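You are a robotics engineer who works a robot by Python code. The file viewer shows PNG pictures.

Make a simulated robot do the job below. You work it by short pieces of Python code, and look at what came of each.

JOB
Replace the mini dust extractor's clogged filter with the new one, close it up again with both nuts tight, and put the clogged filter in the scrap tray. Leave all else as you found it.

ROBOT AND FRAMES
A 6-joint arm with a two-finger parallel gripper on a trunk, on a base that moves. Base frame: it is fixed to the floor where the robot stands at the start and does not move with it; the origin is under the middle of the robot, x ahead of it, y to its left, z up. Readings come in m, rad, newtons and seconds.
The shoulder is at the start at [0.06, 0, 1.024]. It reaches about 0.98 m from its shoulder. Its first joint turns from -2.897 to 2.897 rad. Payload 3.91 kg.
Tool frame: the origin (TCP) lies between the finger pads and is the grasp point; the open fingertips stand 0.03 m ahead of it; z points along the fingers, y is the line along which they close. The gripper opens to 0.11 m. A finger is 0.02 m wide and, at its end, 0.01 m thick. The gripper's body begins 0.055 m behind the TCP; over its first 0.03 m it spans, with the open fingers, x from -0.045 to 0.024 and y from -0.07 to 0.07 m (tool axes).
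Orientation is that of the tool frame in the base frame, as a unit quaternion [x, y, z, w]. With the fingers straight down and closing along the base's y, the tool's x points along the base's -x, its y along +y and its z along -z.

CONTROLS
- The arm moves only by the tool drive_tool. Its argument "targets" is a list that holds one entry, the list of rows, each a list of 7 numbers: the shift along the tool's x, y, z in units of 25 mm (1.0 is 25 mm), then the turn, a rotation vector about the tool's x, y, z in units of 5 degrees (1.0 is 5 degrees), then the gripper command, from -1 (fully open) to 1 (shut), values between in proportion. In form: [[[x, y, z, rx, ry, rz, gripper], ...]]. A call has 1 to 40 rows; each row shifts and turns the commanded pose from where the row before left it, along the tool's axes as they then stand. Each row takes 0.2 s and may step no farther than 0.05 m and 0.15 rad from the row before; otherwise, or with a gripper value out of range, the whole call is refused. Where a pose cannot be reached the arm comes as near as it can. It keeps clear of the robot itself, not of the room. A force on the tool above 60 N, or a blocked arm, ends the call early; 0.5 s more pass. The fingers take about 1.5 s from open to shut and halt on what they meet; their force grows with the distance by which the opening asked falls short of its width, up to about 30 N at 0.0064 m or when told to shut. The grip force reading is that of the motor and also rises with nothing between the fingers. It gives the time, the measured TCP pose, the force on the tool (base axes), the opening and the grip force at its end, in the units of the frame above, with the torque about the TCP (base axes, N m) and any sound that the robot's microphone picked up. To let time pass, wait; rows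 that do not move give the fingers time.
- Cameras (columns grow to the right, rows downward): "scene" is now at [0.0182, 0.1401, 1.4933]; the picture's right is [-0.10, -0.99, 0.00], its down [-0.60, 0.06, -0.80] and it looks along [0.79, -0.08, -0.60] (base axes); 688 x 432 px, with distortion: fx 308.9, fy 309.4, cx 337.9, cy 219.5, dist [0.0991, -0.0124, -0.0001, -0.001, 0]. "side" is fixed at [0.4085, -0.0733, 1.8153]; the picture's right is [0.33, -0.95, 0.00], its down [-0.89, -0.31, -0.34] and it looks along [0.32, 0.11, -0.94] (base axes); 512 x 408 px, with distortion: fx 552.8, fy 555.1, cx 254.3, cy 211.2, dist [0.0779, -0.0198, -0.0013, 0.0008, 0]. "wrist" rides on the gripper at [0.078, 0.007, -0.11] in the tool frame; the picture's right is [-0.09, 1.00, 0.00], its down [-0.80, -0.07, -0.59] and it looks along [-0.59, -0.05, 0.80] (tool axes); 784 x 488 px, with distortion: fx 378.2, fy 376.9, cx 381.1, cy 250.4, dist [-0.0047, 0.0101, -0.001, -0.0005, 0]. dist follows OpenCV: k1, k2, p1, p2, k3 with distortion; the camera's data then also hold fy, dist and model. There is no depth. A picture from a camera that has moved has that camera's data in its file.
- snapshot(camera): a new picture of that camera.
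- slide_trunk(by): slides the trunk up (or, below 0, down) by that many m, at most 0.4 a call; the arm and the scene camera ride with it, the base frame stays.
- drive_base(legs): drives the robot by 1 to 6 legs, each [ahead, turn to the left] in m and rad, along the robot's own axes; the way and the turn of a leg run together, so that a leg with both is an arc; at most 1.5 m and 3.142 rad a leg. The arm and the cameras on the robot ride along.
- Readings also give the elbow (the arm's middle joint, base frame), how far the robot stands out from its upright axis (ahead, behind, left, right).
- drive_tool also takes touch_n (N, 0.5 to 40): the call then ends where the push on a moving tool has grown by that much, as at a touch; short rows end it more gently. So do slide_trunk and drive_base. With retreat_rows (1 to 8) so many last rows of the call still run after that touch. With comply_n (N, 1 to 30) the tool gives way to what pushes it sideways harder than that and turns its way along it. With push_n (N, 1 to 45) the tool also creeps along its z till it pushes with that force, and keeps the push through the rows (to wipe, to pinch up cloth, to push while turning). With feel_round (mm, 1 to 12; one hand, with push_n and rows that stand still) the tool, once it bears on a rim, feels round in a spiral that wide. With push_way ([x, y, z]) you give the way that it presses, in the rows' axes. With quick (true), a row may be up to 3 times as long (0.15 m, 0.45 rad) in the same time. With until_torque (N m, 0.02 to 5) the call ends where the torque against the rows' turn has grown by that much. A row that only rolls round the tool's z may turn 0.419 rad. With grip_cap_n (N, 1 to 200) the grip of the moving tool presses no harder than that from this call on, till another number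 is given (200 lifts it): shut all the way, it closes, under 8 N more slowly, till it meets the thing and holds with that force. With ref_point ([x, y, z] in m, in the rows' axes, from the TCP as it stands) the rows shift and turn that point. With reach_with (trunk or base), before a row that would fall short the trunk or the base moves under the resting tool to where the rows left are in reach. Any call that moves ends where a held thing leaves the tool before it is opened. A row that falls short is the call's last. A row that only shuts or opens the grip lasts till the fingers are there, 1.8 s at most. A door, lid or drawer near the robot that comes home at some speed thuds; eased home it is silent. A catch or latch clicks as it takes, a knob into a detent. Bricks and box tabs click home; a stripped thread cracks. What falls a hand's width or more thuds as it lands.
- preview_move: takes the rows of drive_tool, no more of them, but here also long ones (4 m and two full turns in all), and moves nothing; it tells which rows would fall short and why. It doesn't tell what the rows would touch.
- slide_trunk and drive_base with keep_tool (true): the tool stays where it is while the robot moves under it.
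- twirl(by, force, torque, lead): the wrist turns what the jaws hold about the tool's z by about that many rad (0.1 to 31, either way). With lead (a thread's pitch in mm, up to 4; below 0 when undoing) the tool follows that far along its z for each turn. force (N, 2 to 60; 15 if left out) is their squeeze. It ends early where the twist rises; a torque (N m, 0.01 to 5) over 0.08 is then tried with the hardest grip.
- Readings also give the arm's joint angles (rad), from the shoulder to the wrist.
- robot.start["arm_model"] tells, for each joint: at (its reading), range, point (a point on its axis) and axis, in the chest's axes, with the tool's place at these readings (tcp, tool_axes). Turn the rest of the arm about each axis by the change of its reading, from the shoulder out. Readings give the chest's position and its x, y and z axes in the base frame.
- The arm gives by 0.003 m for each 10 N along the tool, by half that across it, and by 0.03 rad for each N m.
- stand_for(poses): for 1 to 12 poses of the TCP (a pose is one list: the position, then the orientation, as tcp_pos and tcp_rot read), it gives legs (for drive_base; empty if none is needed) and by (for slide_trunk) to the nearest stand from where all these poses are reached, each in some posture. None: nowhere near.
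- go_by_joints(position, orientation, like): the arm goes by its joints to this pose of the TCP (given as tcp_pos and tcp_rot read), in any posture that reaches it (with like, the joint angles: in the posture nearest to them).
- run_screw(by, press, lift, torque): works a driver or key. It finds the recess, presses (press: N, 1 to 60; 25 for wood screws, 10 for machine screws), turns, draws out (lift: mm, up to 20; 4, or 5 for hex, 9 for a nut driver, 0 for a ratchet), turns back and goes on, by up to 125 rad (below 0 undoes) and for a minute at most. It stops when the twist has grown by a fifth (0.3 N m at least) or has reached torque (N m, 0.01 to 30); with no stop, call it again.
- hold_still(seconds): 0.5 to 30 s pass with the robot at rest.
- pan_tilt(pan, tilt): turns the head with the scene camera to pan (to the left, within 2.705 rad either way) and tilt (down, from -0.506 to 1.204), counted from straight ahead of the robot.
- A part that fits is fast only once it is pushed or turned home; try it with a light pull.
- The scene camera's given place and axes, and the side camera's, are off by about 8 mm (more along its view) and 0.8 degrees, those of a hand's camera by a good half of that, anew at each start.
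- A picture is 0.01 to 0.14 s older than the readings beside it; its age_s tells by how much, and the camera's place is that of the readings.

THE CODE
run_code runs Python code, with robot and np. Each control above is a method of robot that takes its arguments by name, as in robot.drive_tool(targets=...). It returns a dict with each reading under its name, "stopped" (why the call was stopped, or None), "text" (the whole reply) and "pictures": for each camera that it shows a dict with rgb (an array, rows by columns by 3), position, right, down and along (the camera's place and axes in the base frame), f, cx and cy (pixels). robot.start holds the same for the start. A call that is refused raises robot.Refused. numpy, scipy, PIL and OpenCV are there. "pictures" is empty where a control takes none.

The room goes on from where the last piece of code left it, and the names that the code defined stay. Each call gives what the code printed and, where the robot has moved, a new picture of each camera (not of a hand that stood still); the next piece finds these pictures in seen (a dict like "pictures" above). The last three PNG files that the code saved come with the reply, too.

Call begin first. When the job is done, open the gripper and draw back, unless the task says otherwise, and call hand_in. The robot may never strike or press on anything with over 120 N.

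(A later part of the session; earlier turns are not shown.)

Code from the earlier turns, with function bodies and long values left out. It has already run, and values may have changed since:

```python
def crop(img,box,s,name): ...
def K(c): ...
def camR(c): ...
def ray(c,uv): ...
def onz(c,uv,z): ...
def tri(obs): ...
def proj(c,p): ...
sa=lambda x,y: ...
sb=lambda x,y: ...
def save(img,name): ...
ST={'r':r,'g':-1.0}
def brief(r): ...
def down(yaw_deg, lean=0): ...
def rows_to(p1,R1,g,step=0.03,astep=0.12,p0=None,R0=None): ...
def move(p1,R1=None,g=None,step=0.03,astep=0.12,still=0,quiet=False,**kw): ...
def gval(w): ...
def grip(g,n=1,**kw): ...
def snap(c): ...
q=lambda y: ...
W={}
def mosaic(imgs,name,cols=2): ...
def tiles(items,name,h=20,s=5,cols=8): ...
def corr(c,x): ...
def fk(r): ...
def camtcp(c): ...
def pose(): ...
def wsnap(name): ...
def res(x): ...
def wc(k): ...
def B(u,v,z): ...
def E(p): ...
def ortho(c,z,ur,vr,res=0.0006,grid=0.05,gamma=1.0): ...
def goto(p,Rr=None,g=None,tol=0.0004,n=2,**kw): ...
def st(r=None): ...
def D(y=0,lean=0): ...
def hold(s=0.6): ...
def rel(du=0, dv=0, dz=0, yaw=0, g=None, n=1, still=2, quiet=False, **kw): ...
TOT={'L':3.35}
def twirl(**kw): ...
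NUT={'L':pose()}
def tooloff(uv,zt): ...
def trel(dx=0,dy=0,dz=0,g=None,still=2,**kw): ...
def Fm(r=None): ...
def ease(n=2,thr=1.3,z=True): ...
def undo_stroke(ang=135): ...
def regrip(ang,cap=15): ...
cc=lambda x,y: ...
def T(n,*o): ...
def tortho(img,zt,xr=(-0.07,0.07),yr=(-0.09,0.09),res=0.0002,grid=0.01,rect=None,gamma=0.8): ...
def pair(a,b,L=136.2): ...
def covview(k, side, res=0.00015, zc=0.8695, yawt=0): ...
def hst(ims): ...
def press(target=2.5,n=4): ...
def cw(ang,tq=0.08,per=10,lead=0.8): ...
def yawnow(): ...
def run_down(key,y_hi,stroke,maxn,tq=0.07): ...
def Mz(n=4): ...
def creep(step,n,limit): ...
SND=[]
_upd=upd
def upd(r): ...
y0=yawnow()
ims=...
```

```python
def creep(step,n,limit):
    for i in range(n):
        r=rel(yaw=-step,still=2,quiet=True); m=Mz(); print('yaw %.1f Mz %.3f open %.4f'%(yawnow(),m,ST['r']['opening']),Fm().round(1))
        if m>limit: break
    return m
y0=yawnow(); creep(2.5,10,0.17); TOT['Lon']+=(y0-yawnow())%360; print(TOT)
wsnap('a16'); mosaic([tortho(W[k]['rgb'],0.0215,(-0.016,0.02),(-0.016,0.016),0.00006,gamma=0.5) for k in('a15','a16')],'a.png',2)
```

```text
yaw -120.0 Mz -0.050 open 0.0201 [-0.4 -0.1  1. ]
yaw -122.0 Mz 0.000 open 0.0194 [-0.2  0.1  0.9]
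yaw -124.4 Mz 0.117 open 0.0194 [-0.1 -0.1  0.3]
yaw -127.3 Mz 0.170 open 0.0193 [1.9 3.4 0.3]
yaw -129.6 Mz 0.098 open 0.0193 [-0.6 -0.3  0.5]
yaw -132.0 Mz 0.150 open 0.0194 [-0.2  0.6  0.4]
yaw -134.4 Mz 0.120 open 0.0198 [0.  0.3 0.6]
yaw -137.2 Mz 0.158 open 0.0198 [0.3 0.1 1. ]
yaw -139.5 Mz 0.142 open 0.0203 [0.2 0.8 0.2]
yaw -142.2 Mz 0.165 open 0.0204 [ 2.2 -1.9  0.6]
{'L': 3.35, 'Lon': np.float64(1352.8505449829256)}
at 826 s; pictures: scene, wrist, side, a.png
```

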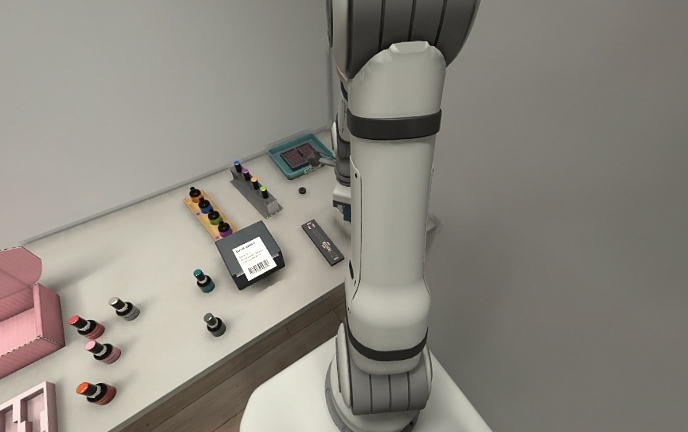

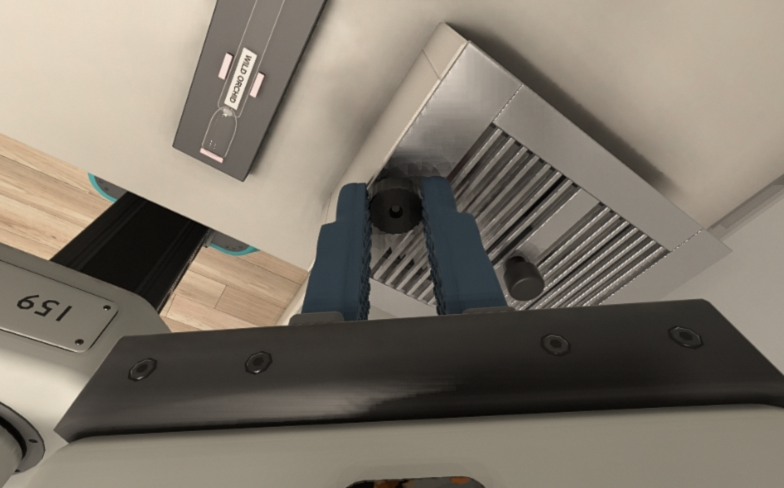

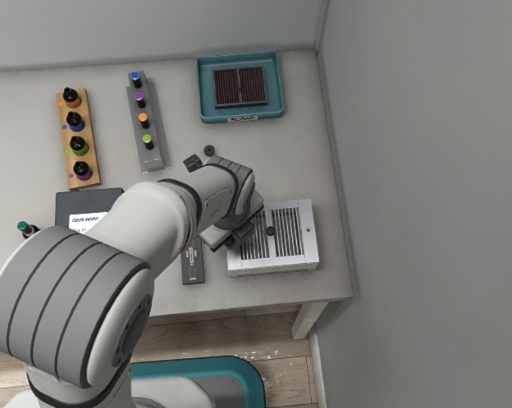

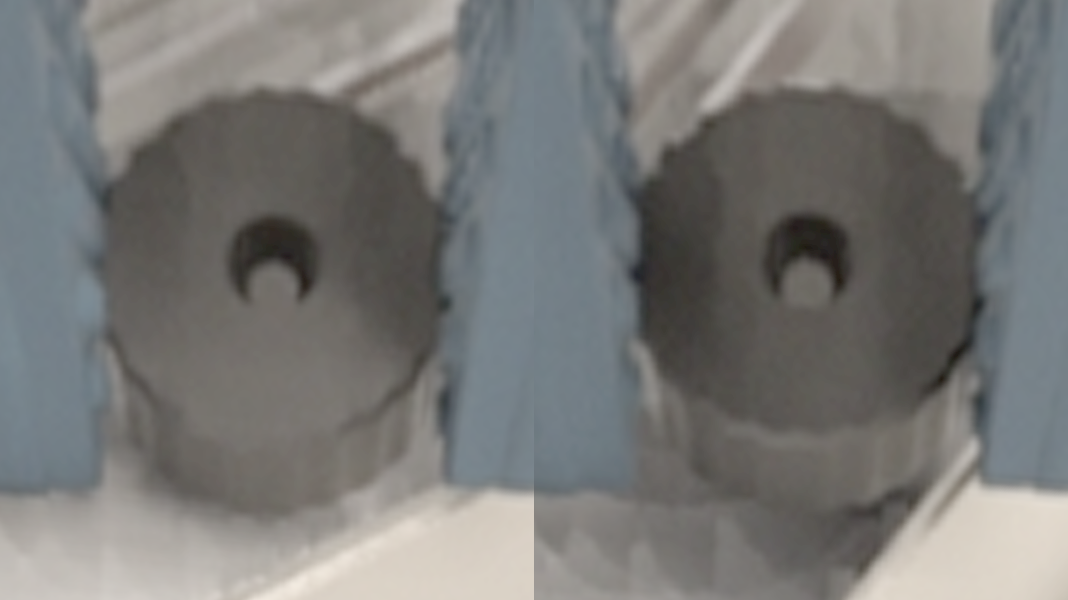

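```python
rel(yaw=1.5,still=2,quiet=True)
rel(g=gval(0.04),still=4)
rel(dz=25,n=4,quiet=True)
goto(B(-0.0025,0.068,0.93),D(0),n=1); wsnap('a17')
pn=E(NUT['R'][0])
move(B(0.05,0.08,0.95),D(0),quiet=True)
move(B(pn[0],pn[1],0.945),D(0),g=gval(0.036),quiet=True)
goto(B(pn[0]+0.0005,pn[1],0.865),D(0),n=1,step=0.015)
goto(B(pn[0]+0.0005,pn[1],0.8335),D(0),step=0.005,touch_n=3,n=1); wsnap('b0')
tiles([(k,W[k]['rgb'],uv) for k,uv in(('n0',(393,182)),('a17',(393,182)))],'b.png',h=40,s=8,cols=2)
save(tortho(W['b0']['rgb'],pose()[0][2]-0.8122,(-0.02,0.02),(-0.02,0.02),0.00006,rect=[(0.011,0.011),(0.0027,0.0027)],gamma=0.5),'a.png')
```

```text
t 827.9 E [ -3.6  68.6 903.2] yaw -140.6 tilt [ 0.33 -0.42] F(uvz) [0.3  0.21 0.17] mean M [-0.03, -0.01, 0.03] open 0.0402 gf 0.1  []
t 834.2 E [ -2.3  68.1 929.6] yaw -0.0 tilt [-0.24  0.22] F(uvz) [ 0.03 -0.89 -0.6 ]  M [0.01, 0.01, 0.04] open 0.0402 gf 0.0  []
t 838.9 E [199.8 100.3 865. ] yaw -0.4 tilt [-0.24  0.07] F(uvz) [ 0.37 -0.39  0.3 ]  M [-0.01, 0.03, 0.02] open 0.0364 gf 0.0  []
t 841.3 E [199.3 100.  834.4] yaw 0.0 tilt [0.4  0.27] F(uvz) [-0.01  0.22  0.2 ]  M [-0.02, 0.01, -0.01] open 0.0364 gf 0.0  []
at 841 s; pictures: scene, wrist, side, b.png, a.png
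```

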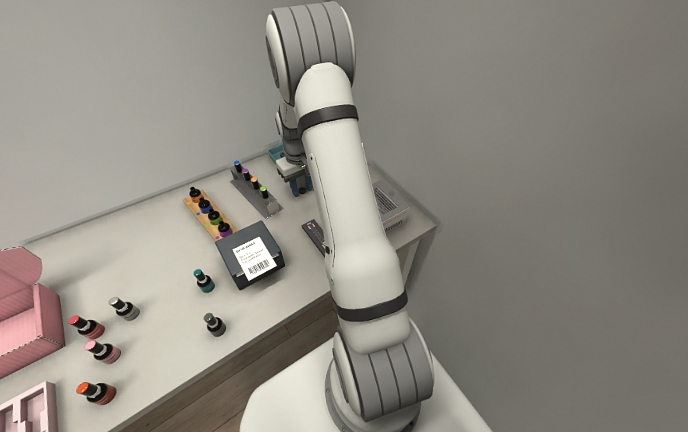

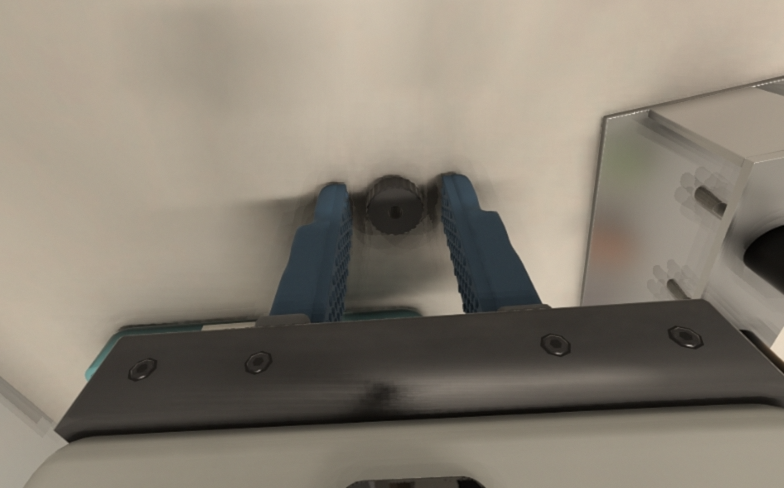

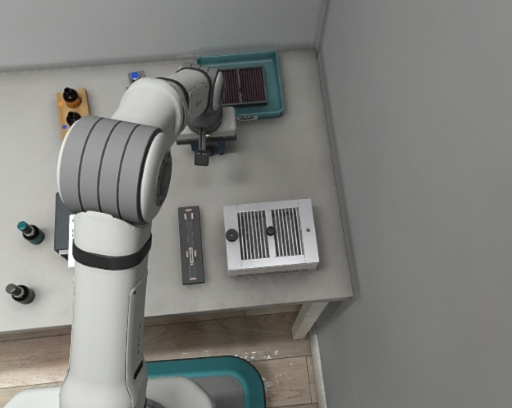

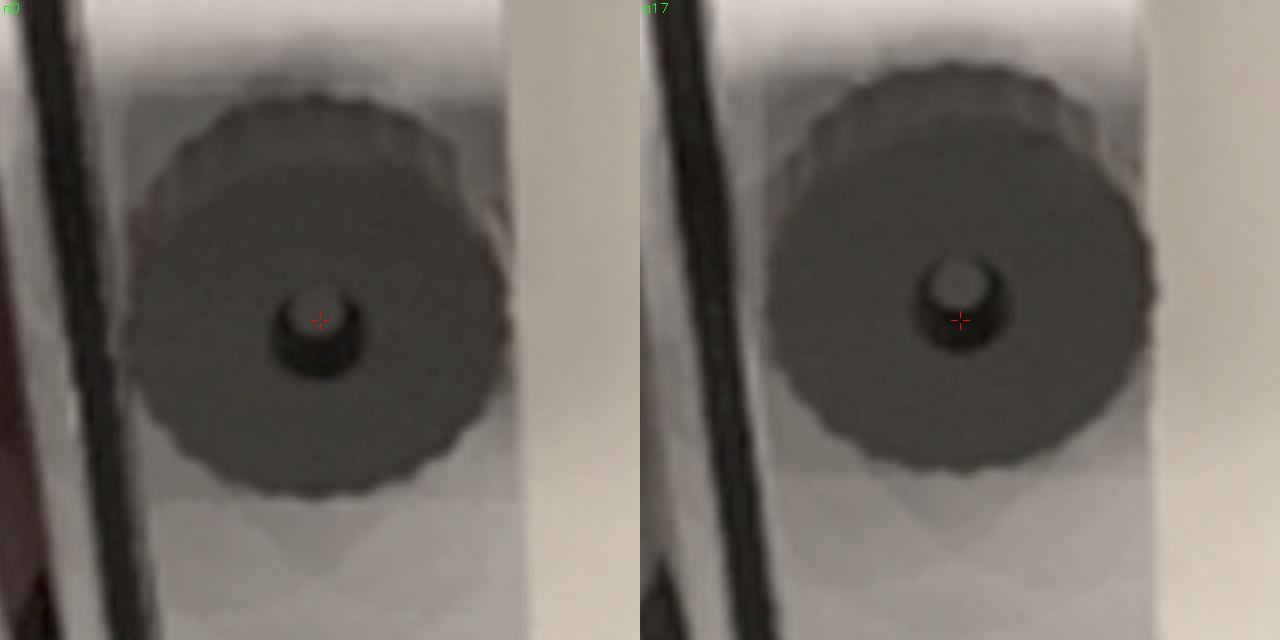

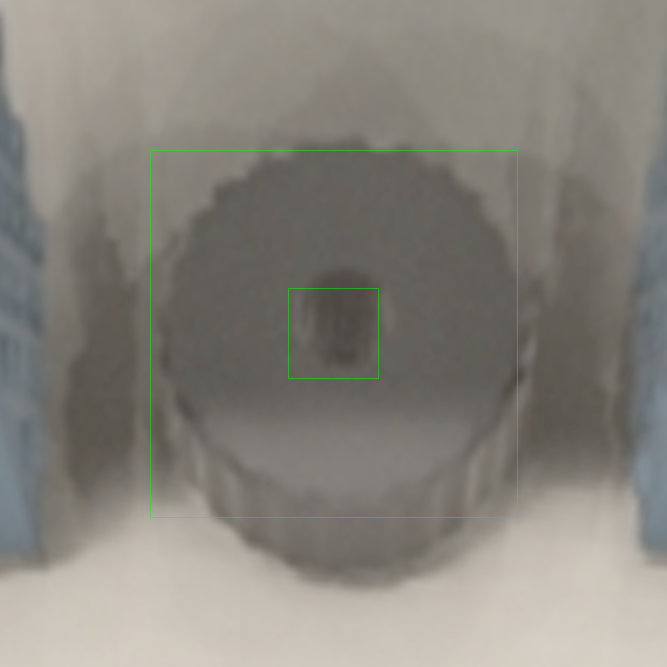

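```python
rel(du=0.7,dv=-0.3,dz=-0.5,still=3)
r=grip(1.0,grip_cap_n=8); rel(still=5,grip_cap_n=20)
rel(dz=10,n=3,quiet=True); rel(dz=105,n=5,quiet=True)
move(B(0.03,0.0,0.955),D(0.6),quiet=True)
move(B(-0.002,-0.0685,0.95),D(0.6),step=0.012,quiet=True)
goto(B(-0.002,-0.0685,0.938),D(0.6),n=1); wsnap('b1')
z=pose()[0][2]
save(hst([covview('b1',-1),tortho(W['b1']['rgb'],0.0218,(-0.02,0.02),(-0.02,0.02),0.00006,rect=[(0.011,0.011),(0.0027,0.0027)],gamma=0.5),tortho(W['b1']['rgb'],z-0.8695,(-0.015,0.015),(-0.01,0.01),0.00005,rect=[(0.0025,0.0025)])]),'a.png')
```

```text
t 842.2 E [199.  100.1 832.1] yaw 0.0 tilt [0.29 0.3 ] F(uvz) [ 0.2   0.03 -0.21] mean M [-0.02, -0.02, -0.03] open 0.0364 gf 0.1  []
t 844.0 pos [0.8383, 0.1746, 0.8329] rot [-0.215, 0.977, 0.002, 0.002] F [-0.4, 0.5, -0.4] M [0.0, 0.01, 0.01] open 0.0202 gf 6.1 stopped None
    ['mean force: [-0.04, -0.17, -0.11]', "joints allow a turn about the tool's z of: [3.316, -2.618]"]
t 845.3 E [199.4  99.9 832.7] yaw -0.0 tilt [0.28 0.26] F(uvz) [ 0.09 -0.01  0.01] mean M [-0.03, -0.01, 0.0] open 0.0199 gf 16.9  []
t 852.8 E [ -1.9 -68.3 938.1] yaw 1.0 tilt [-0.05 -0.1 ] F(uvz) [-0.36 -0.06 -0.1 ]  M [-0.01, -0.03, -0.01] open 0.0199 gf 17.3  []
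at 853 s; pictures: scene, wrist, side, a.png
```

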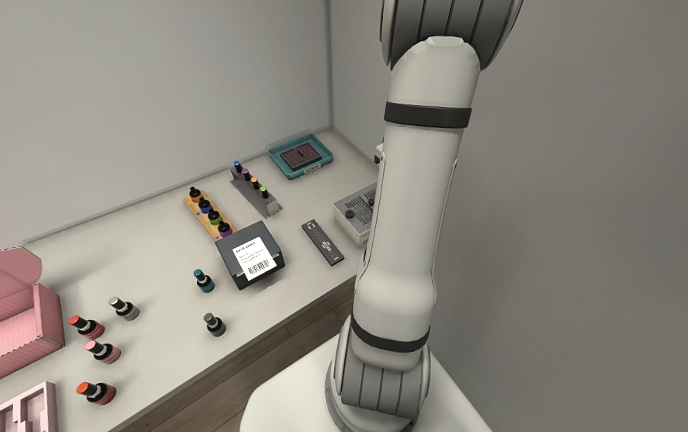

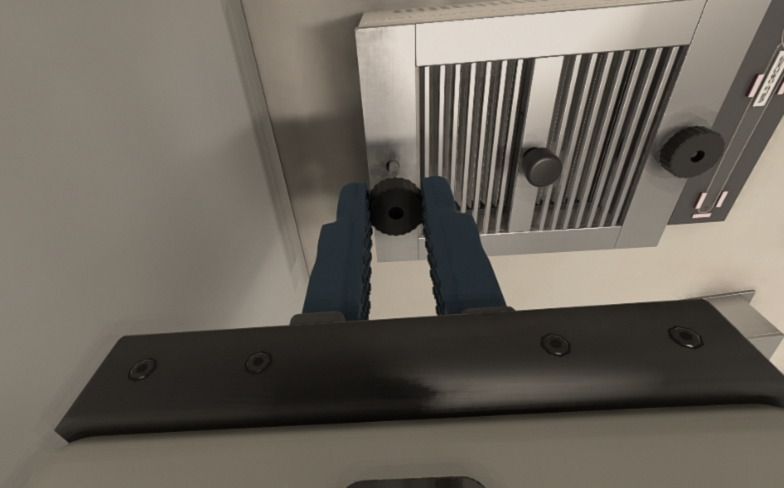

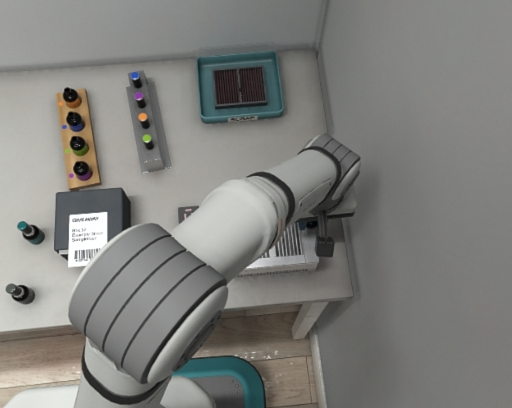

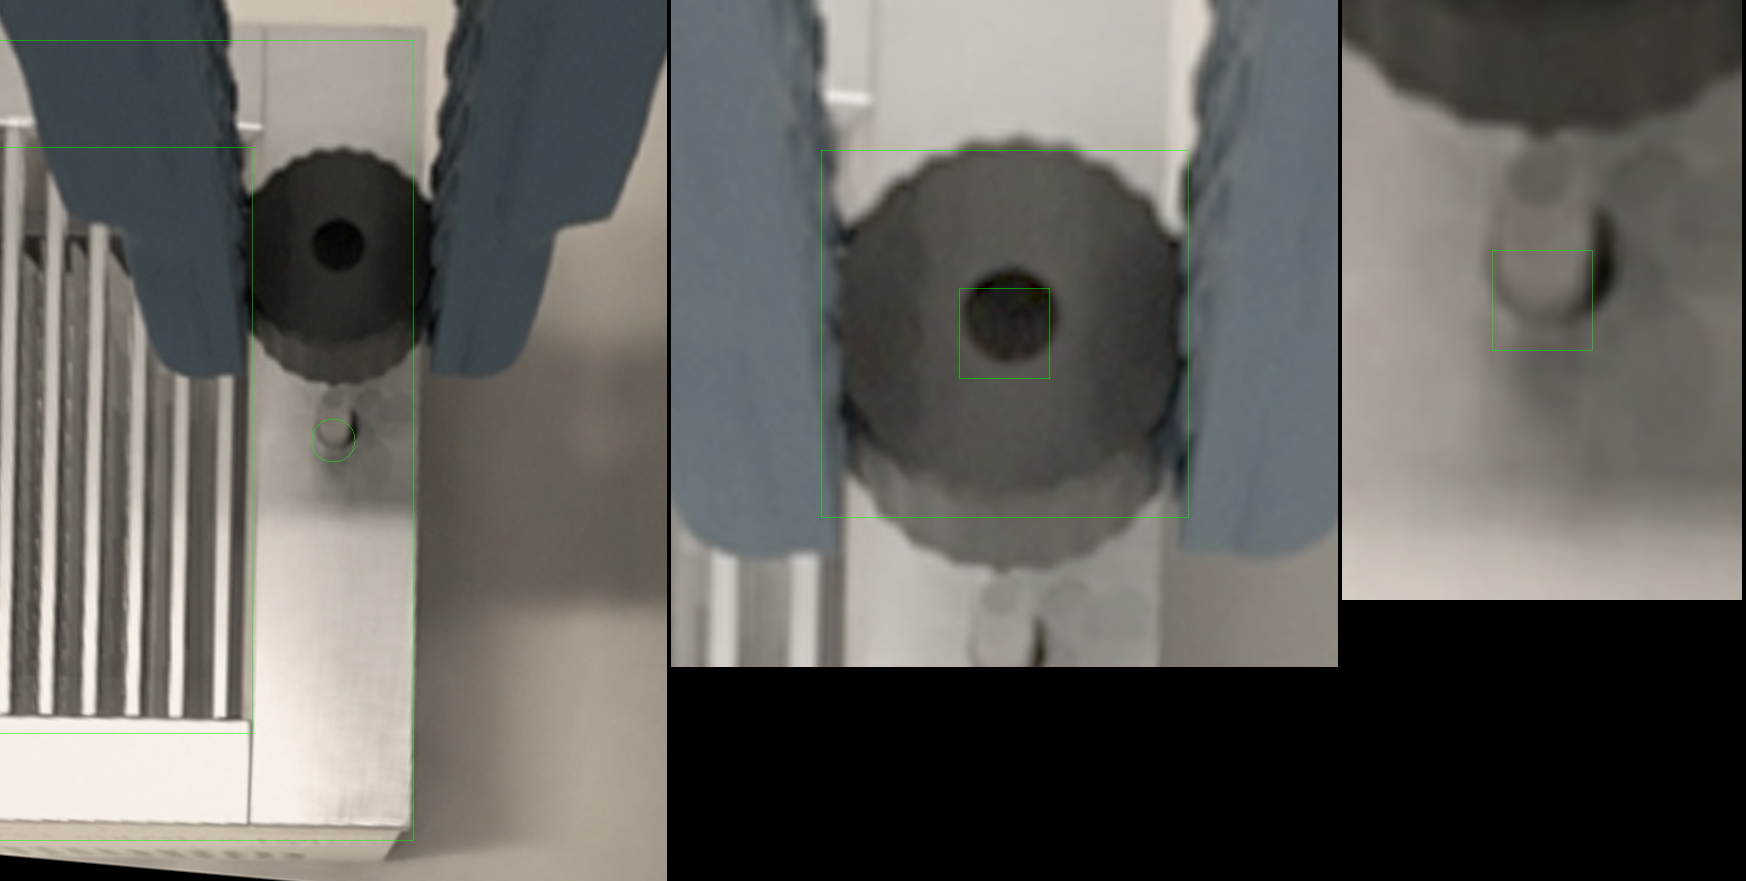

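```python
r=rel(du=1.4,dv=0.5,dz=-23.5,yaw=-1.1,n=9,still=3,touch_n=3); wsnap('b2')
save(covview('b2',-1,res=0.0001),'a.png')
```

```text
t 855.4 E [ -0.1 -68.7 915.2] yaw 0.0 tilt [-0.05 -0.1 ] F(uvz) [-0.17  0.    0.05] mean M [0.01, 0.02, -0.02] open 0.0199 gf 17.1  []
at 855 s; pictures: scene, wrist, side, a.png
```

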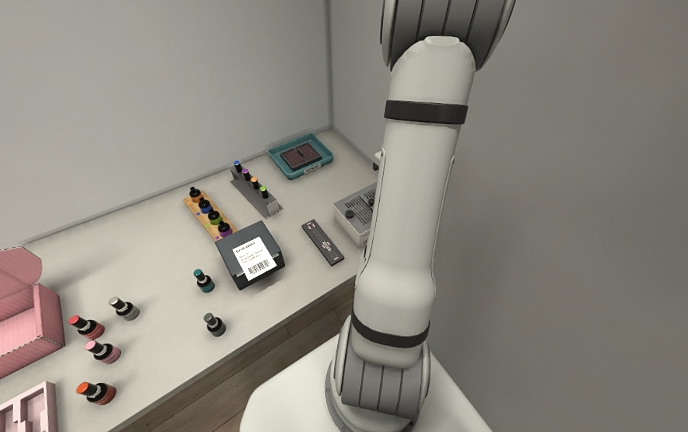

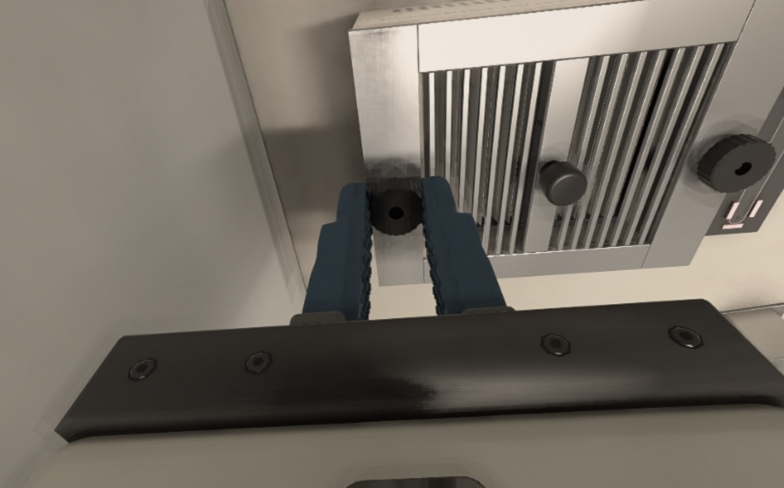

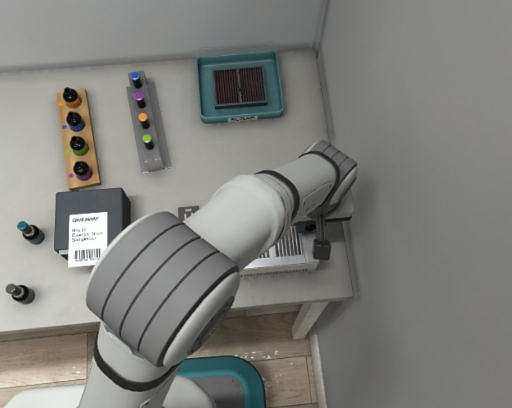

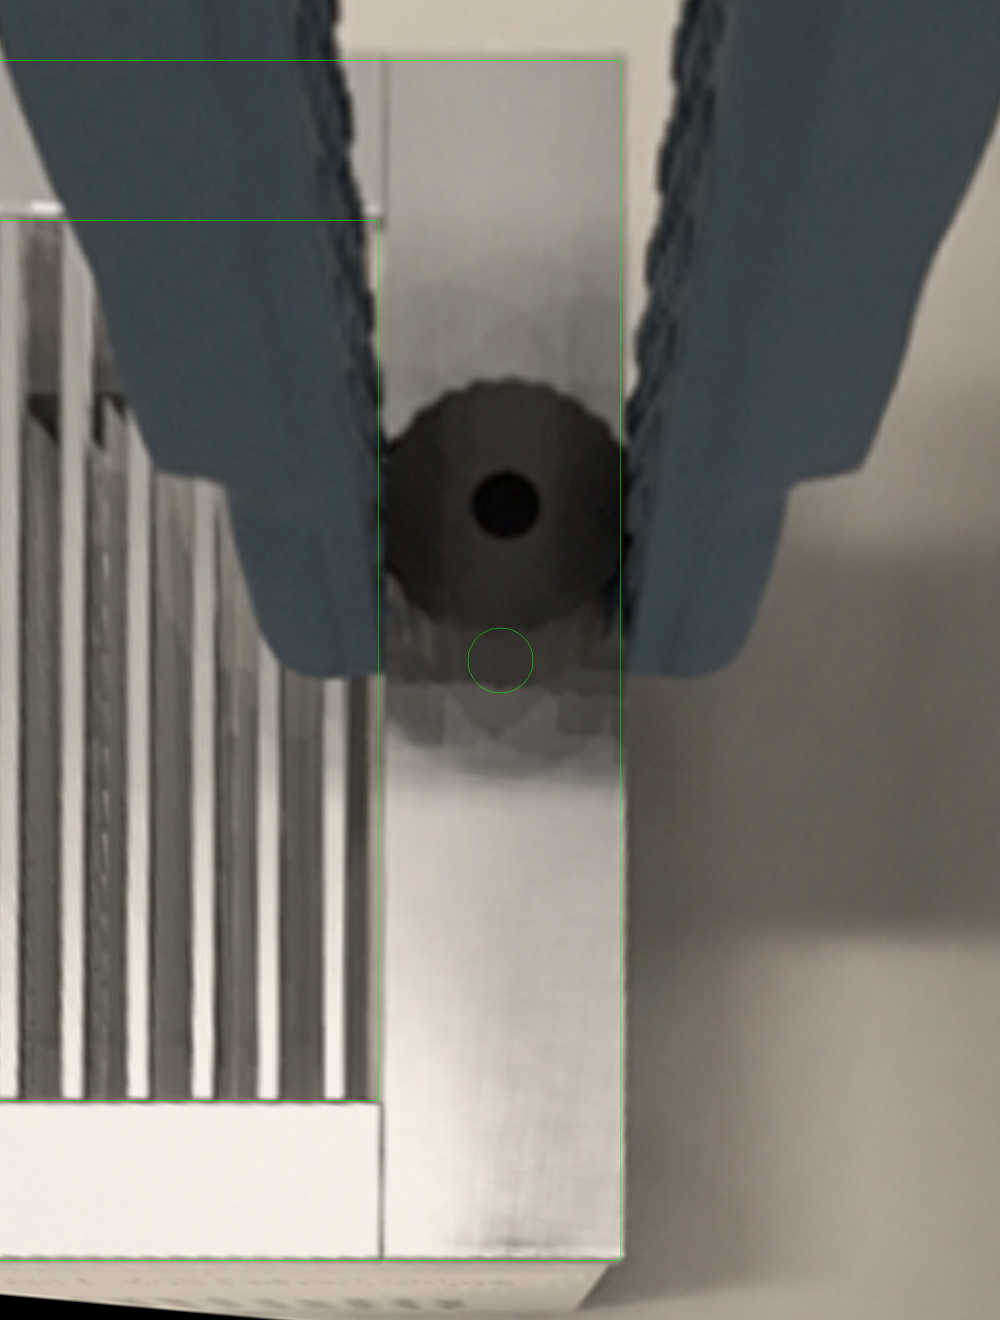

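```python
r=rel(du=-0.25,dv=0.65,dz=-2,n=1,still=3); wsnap('b3')
r=rel(dz=-6,n=10,still=3,touch_n=2.5); wsnap('b4')
save(hst([covview('b3',-1,res=0.00013),covview('b4',-1,res=0.00013)]),'a.png')
```

```text
t 856.3 E [  0.2 -67.2 912.8] yaw -0.0 tilt [-0.18  0.02] F(uvz) [ 0.01  0.52 -0.18] mean M [0.0, -0.01, -0.02] open 0.0199 gf 17.2  []
t 859.1 E [ -0.8 -67.4 906.4] yaw -0.0 tilt [-0.13 -0.02] F(uvz) [-0.05  0.16 -0.16] mean M [0.0, -0.02, 0.01] open 0.0199 gf 16.9  []
at 859 s; pictures: scene, wrist, side, a.png
```

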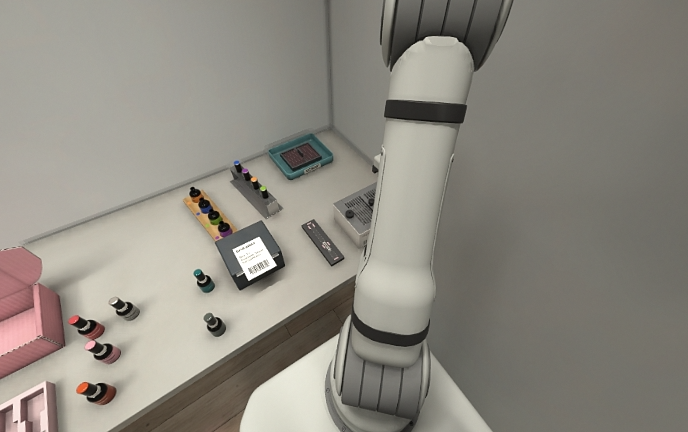

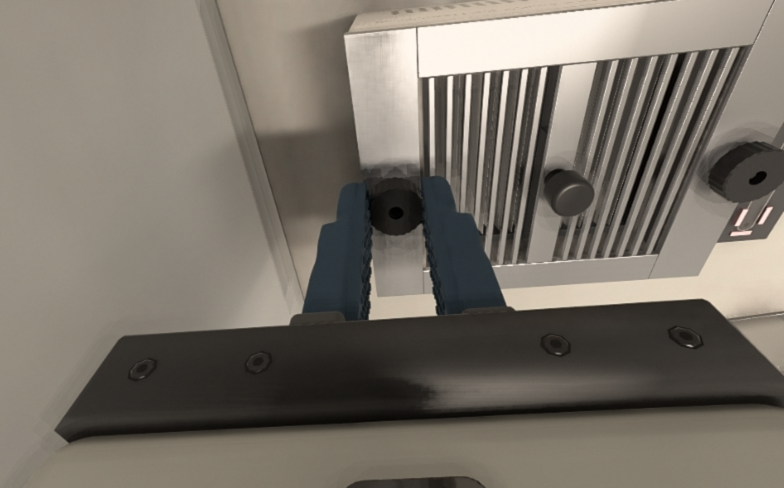

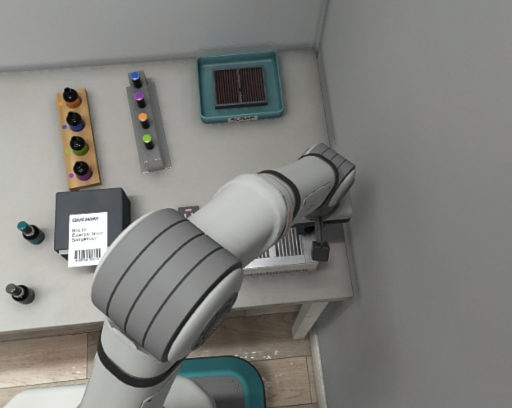

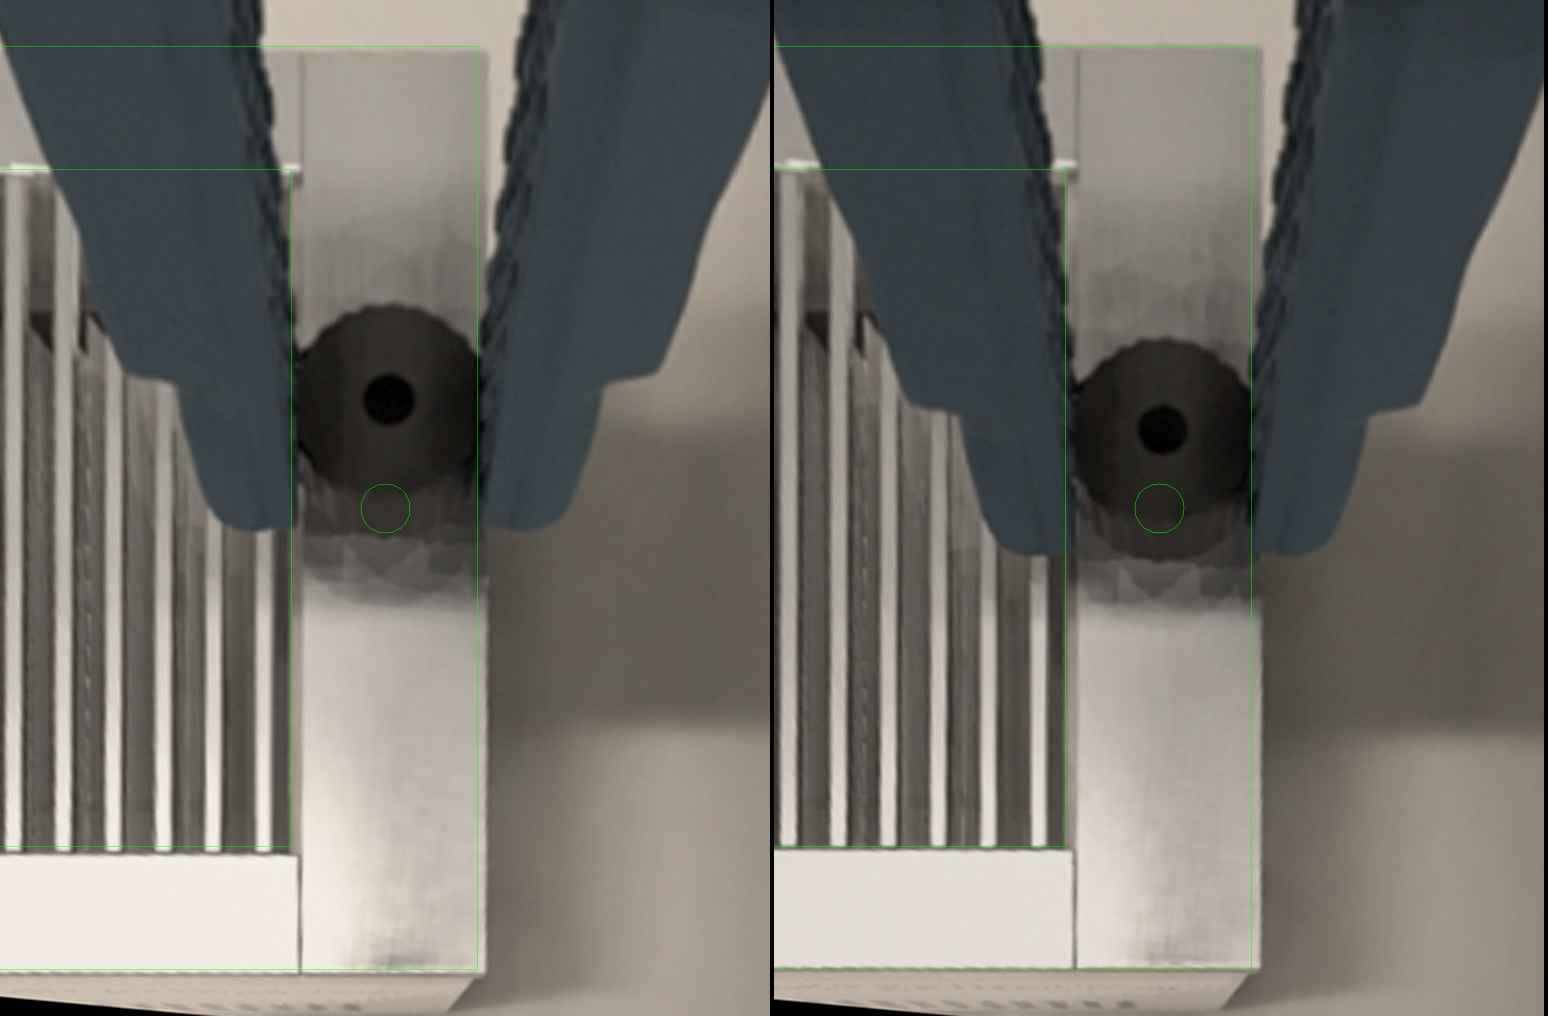

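```python
rel(dz=0.5,yaw=-60,n=6,still=4); print(ease(z=False))
r=rel(dz=-4,n=8,still=0,touch_n=3); hold(); print(press()); st()
r=rel(yaw=60,n=6,still=4); print(press()); st()
TOT['Ron']=0
for i in range(2):
    r,d=cw(90); TOT['Ron']+=d; print(d,press(2.0))
    if r['stopped']: break
rel(dz=1.3,still=4); rel(dz=-1.0,still=4)
wsnap('b5'); tiles([(k,W[k]['rgb'],(396,212)) for k in('b4','b5')],'a.png',h=50,s=7,cols=2)
```

```text
t 861.2 E [ -0.7 -67.8 907.3] yaw -60.4 tilt [ 0.   -0.13] F(uvz) [-1.31 -2.15  0.31] mean M [-0.1, 0.01, -0.02] open 0.0199 gf 16.9  []
[-0.4625 -0.0942  0.06  ]
t 864.2 E [ -0.9 -67.5 903.9] yaw -59.9 tilt [-0.02  0.03] F(uvz) [ 0.37 -0.39 -2.6 ]  M [0.0, -0.04, -0.02] open 0.0199 gf 17.1 stopped in row 7: the force on the tool changed by as much as was asked; the commanded pose now lies on the row's line, as far along as the tool got []
t 864.8 E [ -1.  -67.9 903.9] yaw -60.0 tilt [-0.02 -0.05] F(uvz) [-1.37 -1.32 -1.94] mean M [0.0, -0.03, 0.0] open 0.0199 gf 16.8  []
[-0.612   0.2728  2.8   ]
t 867.0 E [ -2.2 -68.1 904.1] yaw -60.0 tilt [ 0.04 -0.02] F(uvz) [-0.61  0.27  2.8 ] mean M [0.0, 0.01, 0.04] open 0.0199 gf 16.9  []
t 869.1 E [ -3.  -67.3 903.4] yaw -0.3 tilt [0.16 0.44] F(uvz) [1.85 2.36 0.47] mean M [0.13, 0.01, -0.17] open 0.021 gf 17.5  []
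[-0.0734  0.3647  3.09  ]
t 870.2 E [ -3.2 -68.  903.5] yaw -0.3 tilt [0.18 0.29] F(uvz) [-0.07  0.36  3.09] mean M [0.07, 0.04, -0.05] open 0.021 gf 16.8  []
t 872.7 E [ -3.3 -67.  902.6] yaw -90.4 tilt [0.24 0.12] F(uvz) [-0.13  0.27  0.39] mean M [-0.02, -0.01, -0.05] open 0.021 gf 17.2  []
90.03798653574691 [-0.582  -0.1379  3.3   ]
t 879.6 E [ -3.2 -67.5 902.6] yaw -180.3 tilt [0.15 0.11] F(uvz) [-0.   -0.14  0.77] mean M [-0.01, -0.02, -0.01] open 0.0204 gf 16.7  []
89.97980906307397 [-0.2421  0.1674  2.81  ]
t 884.0 E [ -3.2 -67.8 903. ] yaw -180.1 tilt [0.13 0.02] F(uvz) [-0.42 -0.05 -2.12] mean M [0.01, -0.03, 0.01] open 0.0204 gf 16.6  []
t 885.1 E [ -3.2 -67.3 902.5] yaw -180.2 tilt [0.18 0.08] F(uvz) [ 1.53 -1.26 -0.31] mean M [0.04, 0.02, -0.01] open 0.0204 gf 16.9  []
at 885 s; pictures: scene, wrist, side, a.png
```

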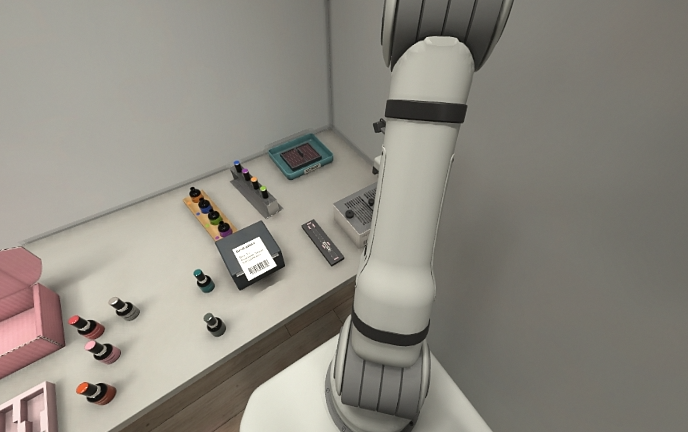

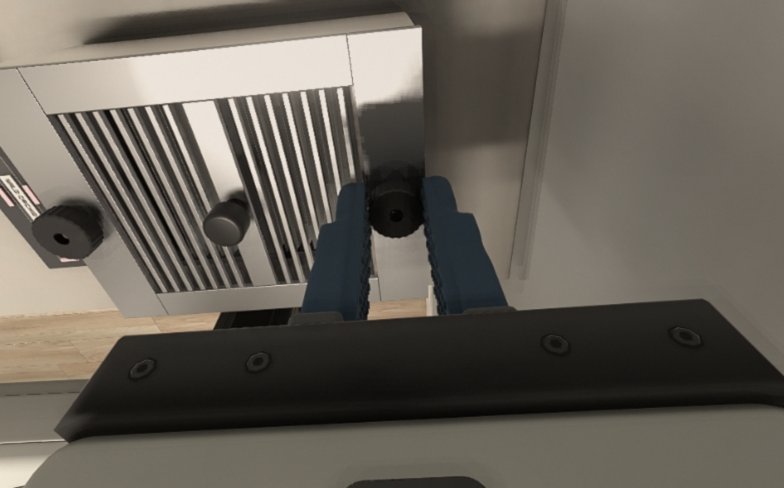

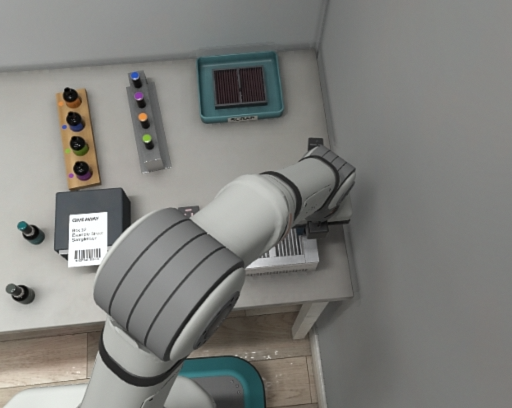

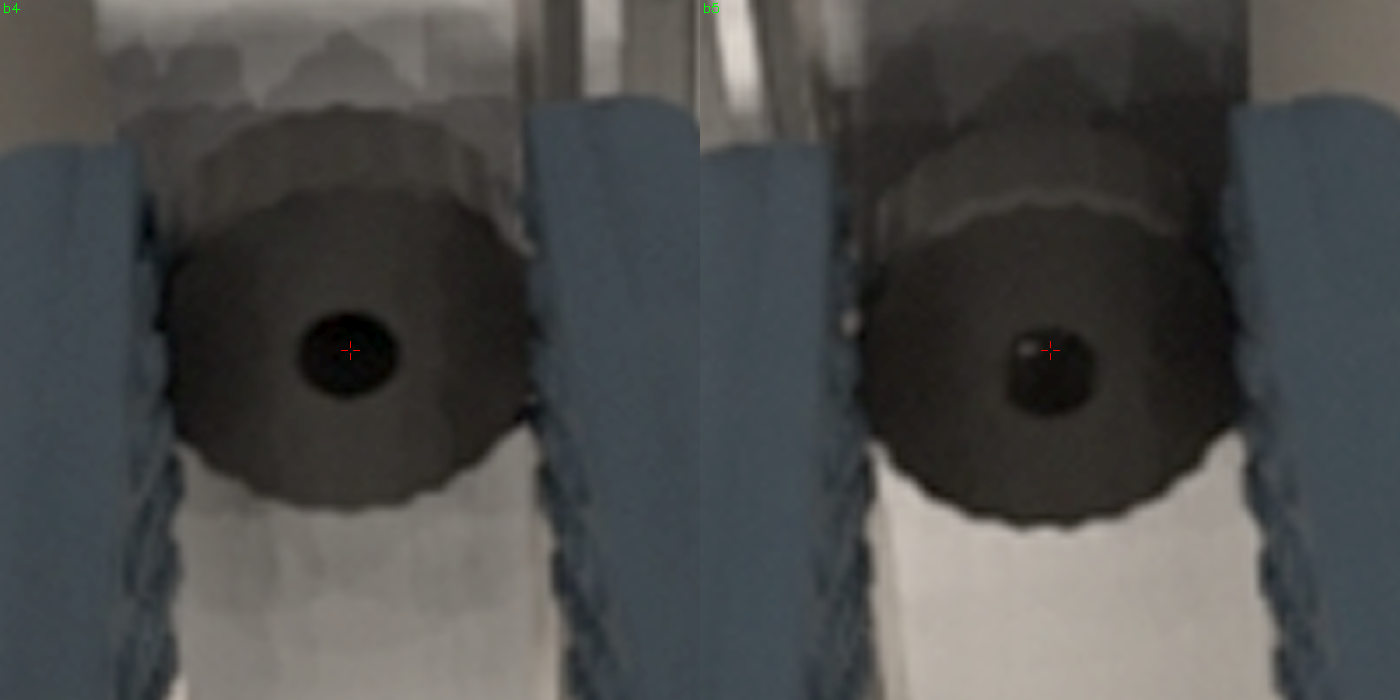

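```python
def regrip2(yaw_to,dz=0,cap=20):
    rel(g=gval(0.033),still=2,quiet=True)
    y=yawnow()
    while y>20: y-=360
    while y<-220: y+=360
    a=yaw_to-y
    rel(yaw=a,dz=dz,n=int(np.ceil(abs(a)/18)),still=1,quiet=True)
    rel(g=1.0,still=6,quiet=True,grip_cap_n=cap); rel(still=3,quiet=True)
ease()
for k in range(4):
    regrip2(-2,dz=1.2 if k==0 else 0); ease(n=3); stop=False
    for j in range(2):
        r,d=cw(90,tq=0.08); TOT['Ron']+=d
        if r['stopped']: stop=True; break
        ease()
    print('total',TOT['Ron'])
    if stop: break
wsnap('b6'); tiles([(k,W[k]['rgb'],(396,212)) for k in('b6','r2')],'a.png',h=50,s=7,cols=2)
```

```text
t 895.4 E [ -2.7 -68.  903.7] yaw -92.2 tilt [0.2  0.07] F(uvz) [-0.44 -0.28  0.7 ] mean M [0.05, -0.02, 0.0] open 0.0198 gf 16.3  []
t 897.9 E [ -3.1 -67.2 903.5] yaw -181.8 tilt [ 0.15 -0.14] F(uvz) [-0.8   0.11  0.24] mean M [-0.02, -0.03, -0.03] open 0.0198 gf 15.5  []
total 359.93400824064764
t 907.7 E [ -2.4 -67.2 903.5] yaw -91.7 tilt [0.05 0.1 ] F(uvz) [-0.5   0.1   0.28] mean M [0.0, 0.02, -0.05] open 0.0196 gf 17.7  []
t 910.2 E [ -2.5 -67.3 903.6] yaw -181.6 tilt [0.03 0.08] F(uvz) [-0.52  0.55 -0.12] mean M [0.01, -0.02, -0.04] open 0.0196 gf 17.4  []
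total 539.6138211031895
t 921.1 E [ -2.1 -67.6 904.1] yaw -92.2 tilt [ 0.31 -0.14] F(uvz) [-0.29 -0.21  0.5 ] mean M [-0.01, 0.02, -0.02] open 0.0199 gf 17.2  []
t 923.6 E [ -2.5 -67.7 903.6] yaw -182.5 tilt [ 0.03 -0.1 ] F(uvz) [-2.19 -2.46  0.66] mean M [0.02, 0.02, 0.02] open 0.0199 gf 17.1  []
total 719.8669816320169
t 936.3 E [ -1.7 -66.2 903.5] yaw -92.2 tilt [0.04 0.09] F(uvz) [-2.42 -2.25 -0.04] mean M [0.01, 0.02, 0.0] open 0.0196 gf 17.5  []
t 939.9 E [ -3.4 -65.8 903.6] yaw -182.3 tilt [-0.    0.02] F(uvz) [-2.68  1.57  0.26] mean M [-0.03, -0.01, -0.02] open 0.0196 gf 17.4  []
total 900.418995587073
at 941 s; pictures: scene, wrist, side, a.png
```

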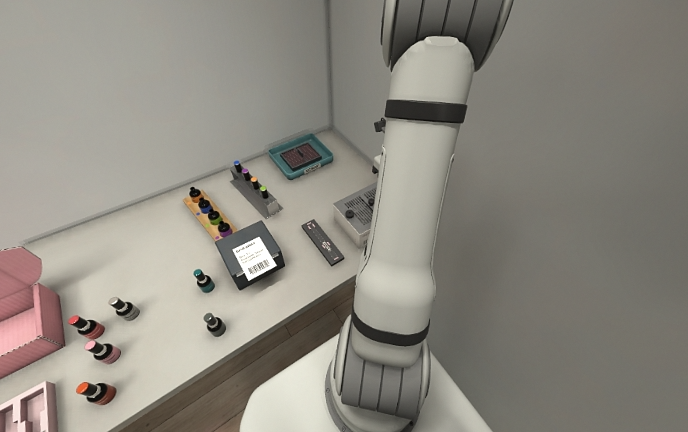

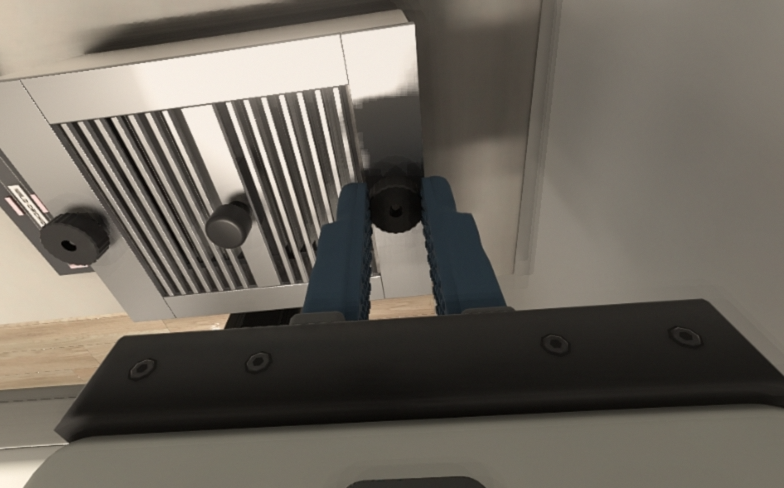

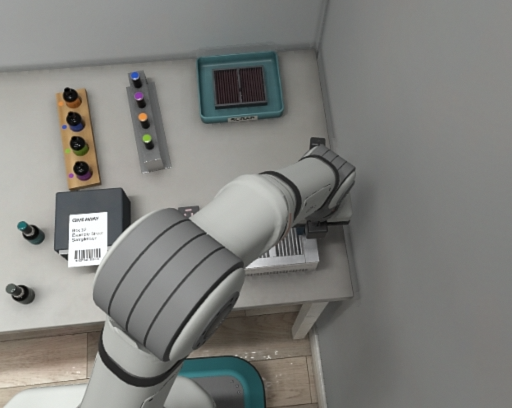

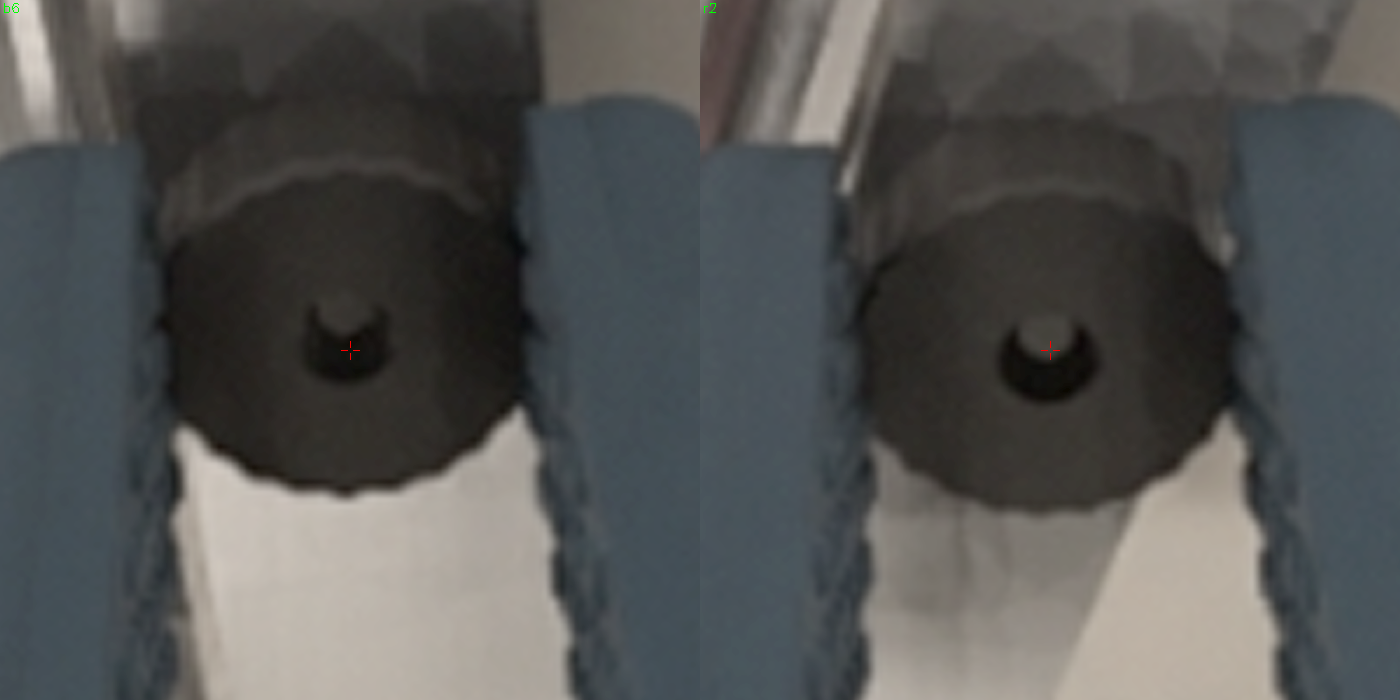

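```python
regrip2(-2,dz=-1.5,cap=200); print(ease(n=3)); st()
y0=yawnow(); creep(10,18,0.13); TOT['Ron']+=(y0-yawnow())%360; print(TOT); st()
```

```text
[-0.2684  0.3008  0.    ]
t 949.9 E [ -3.1 -66.1 903.2] yaw -2.0 tilt [0.11 0.25] F(uvz) [-0.27  0.3   0.  ] mean M [-0.02, -0.02, 0.0] open 0.0198 gf 30.0  []
yaw -12.0 Mz -0.015 open 0.0198 [-0.7 -0.1 -0.2]
yaw -22.1 Mz 0.027 open 0.0198 [-0.8  0.3 -3.1]
yaw -31.8 Mz 0.010 open 0.0198 [ 0.1  2.1 -3.1]
yaw -42.0 Mz -0.010 open 0.0198 [-0.4  0.2  0.2]
yaw -52.2 Mz 0.007 open 0.0198 [ 1.9 -2.   0.2]
yaw -62.0 Mz -0.005 open 0.0198 [ 0.3 -3.2 -0.5]
yaw -72.0 Mz 0.030 open 0.0198 [-1.6 -2.9  0.1]
yaw -82.2 Mz -0.020 open 0.0198 [-0.8  0.3 -0.2]
yaw -91.9 Mz 0.000 open 0.0198 [-0.9  0.5  0. ]
yaw -102.1 Mz -0.010 open 0.0198 [-0.3  0.3  0.1]
yaw -112.0 Mz -0.020 open 0.0198 [-0.8 -0.1  0. ]
yaw -122.1 Mz -0.022 open 0.0198 [-0.5 -0.1  0.2]
yaw -132.0 Mz -0.010 open 0.0198 [-0.4  0.5 -0.2]
yaw -142.2 Mz 0.005 open 0.0198 [-0.3  0.3 -0. ]
yaw -152.1 Mz -0.015 open 0.0198 [-0.9  0.1  0.2]
yaw -162.2 Mz 0.013 open 0.0198 [-0.5  0.7 -2.9]
yaw -172.1 Mz -0.030 open 0.0198 [ 1.7 -2.1 -0.3]
yaw -182.0 Mz 0.023 open 0.0198 [-0.7  0.9 -0.2]
{'L': 3.35, 'Lon': np.float64(1352.8505449829256), 'Ron': np.float64(1080.4422915226642)}
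t 989.9 E [ -1.  -67.7 903.7] yaw -182.0 tilt [ 0.05 -0.14] F(uvz) [-0.72  0.9  -0.23] mean M [-0.01, 0.0, 0.02] open 0.0198 gf 30.5  []
at 990 s; pictures: scene, wrist, side
```

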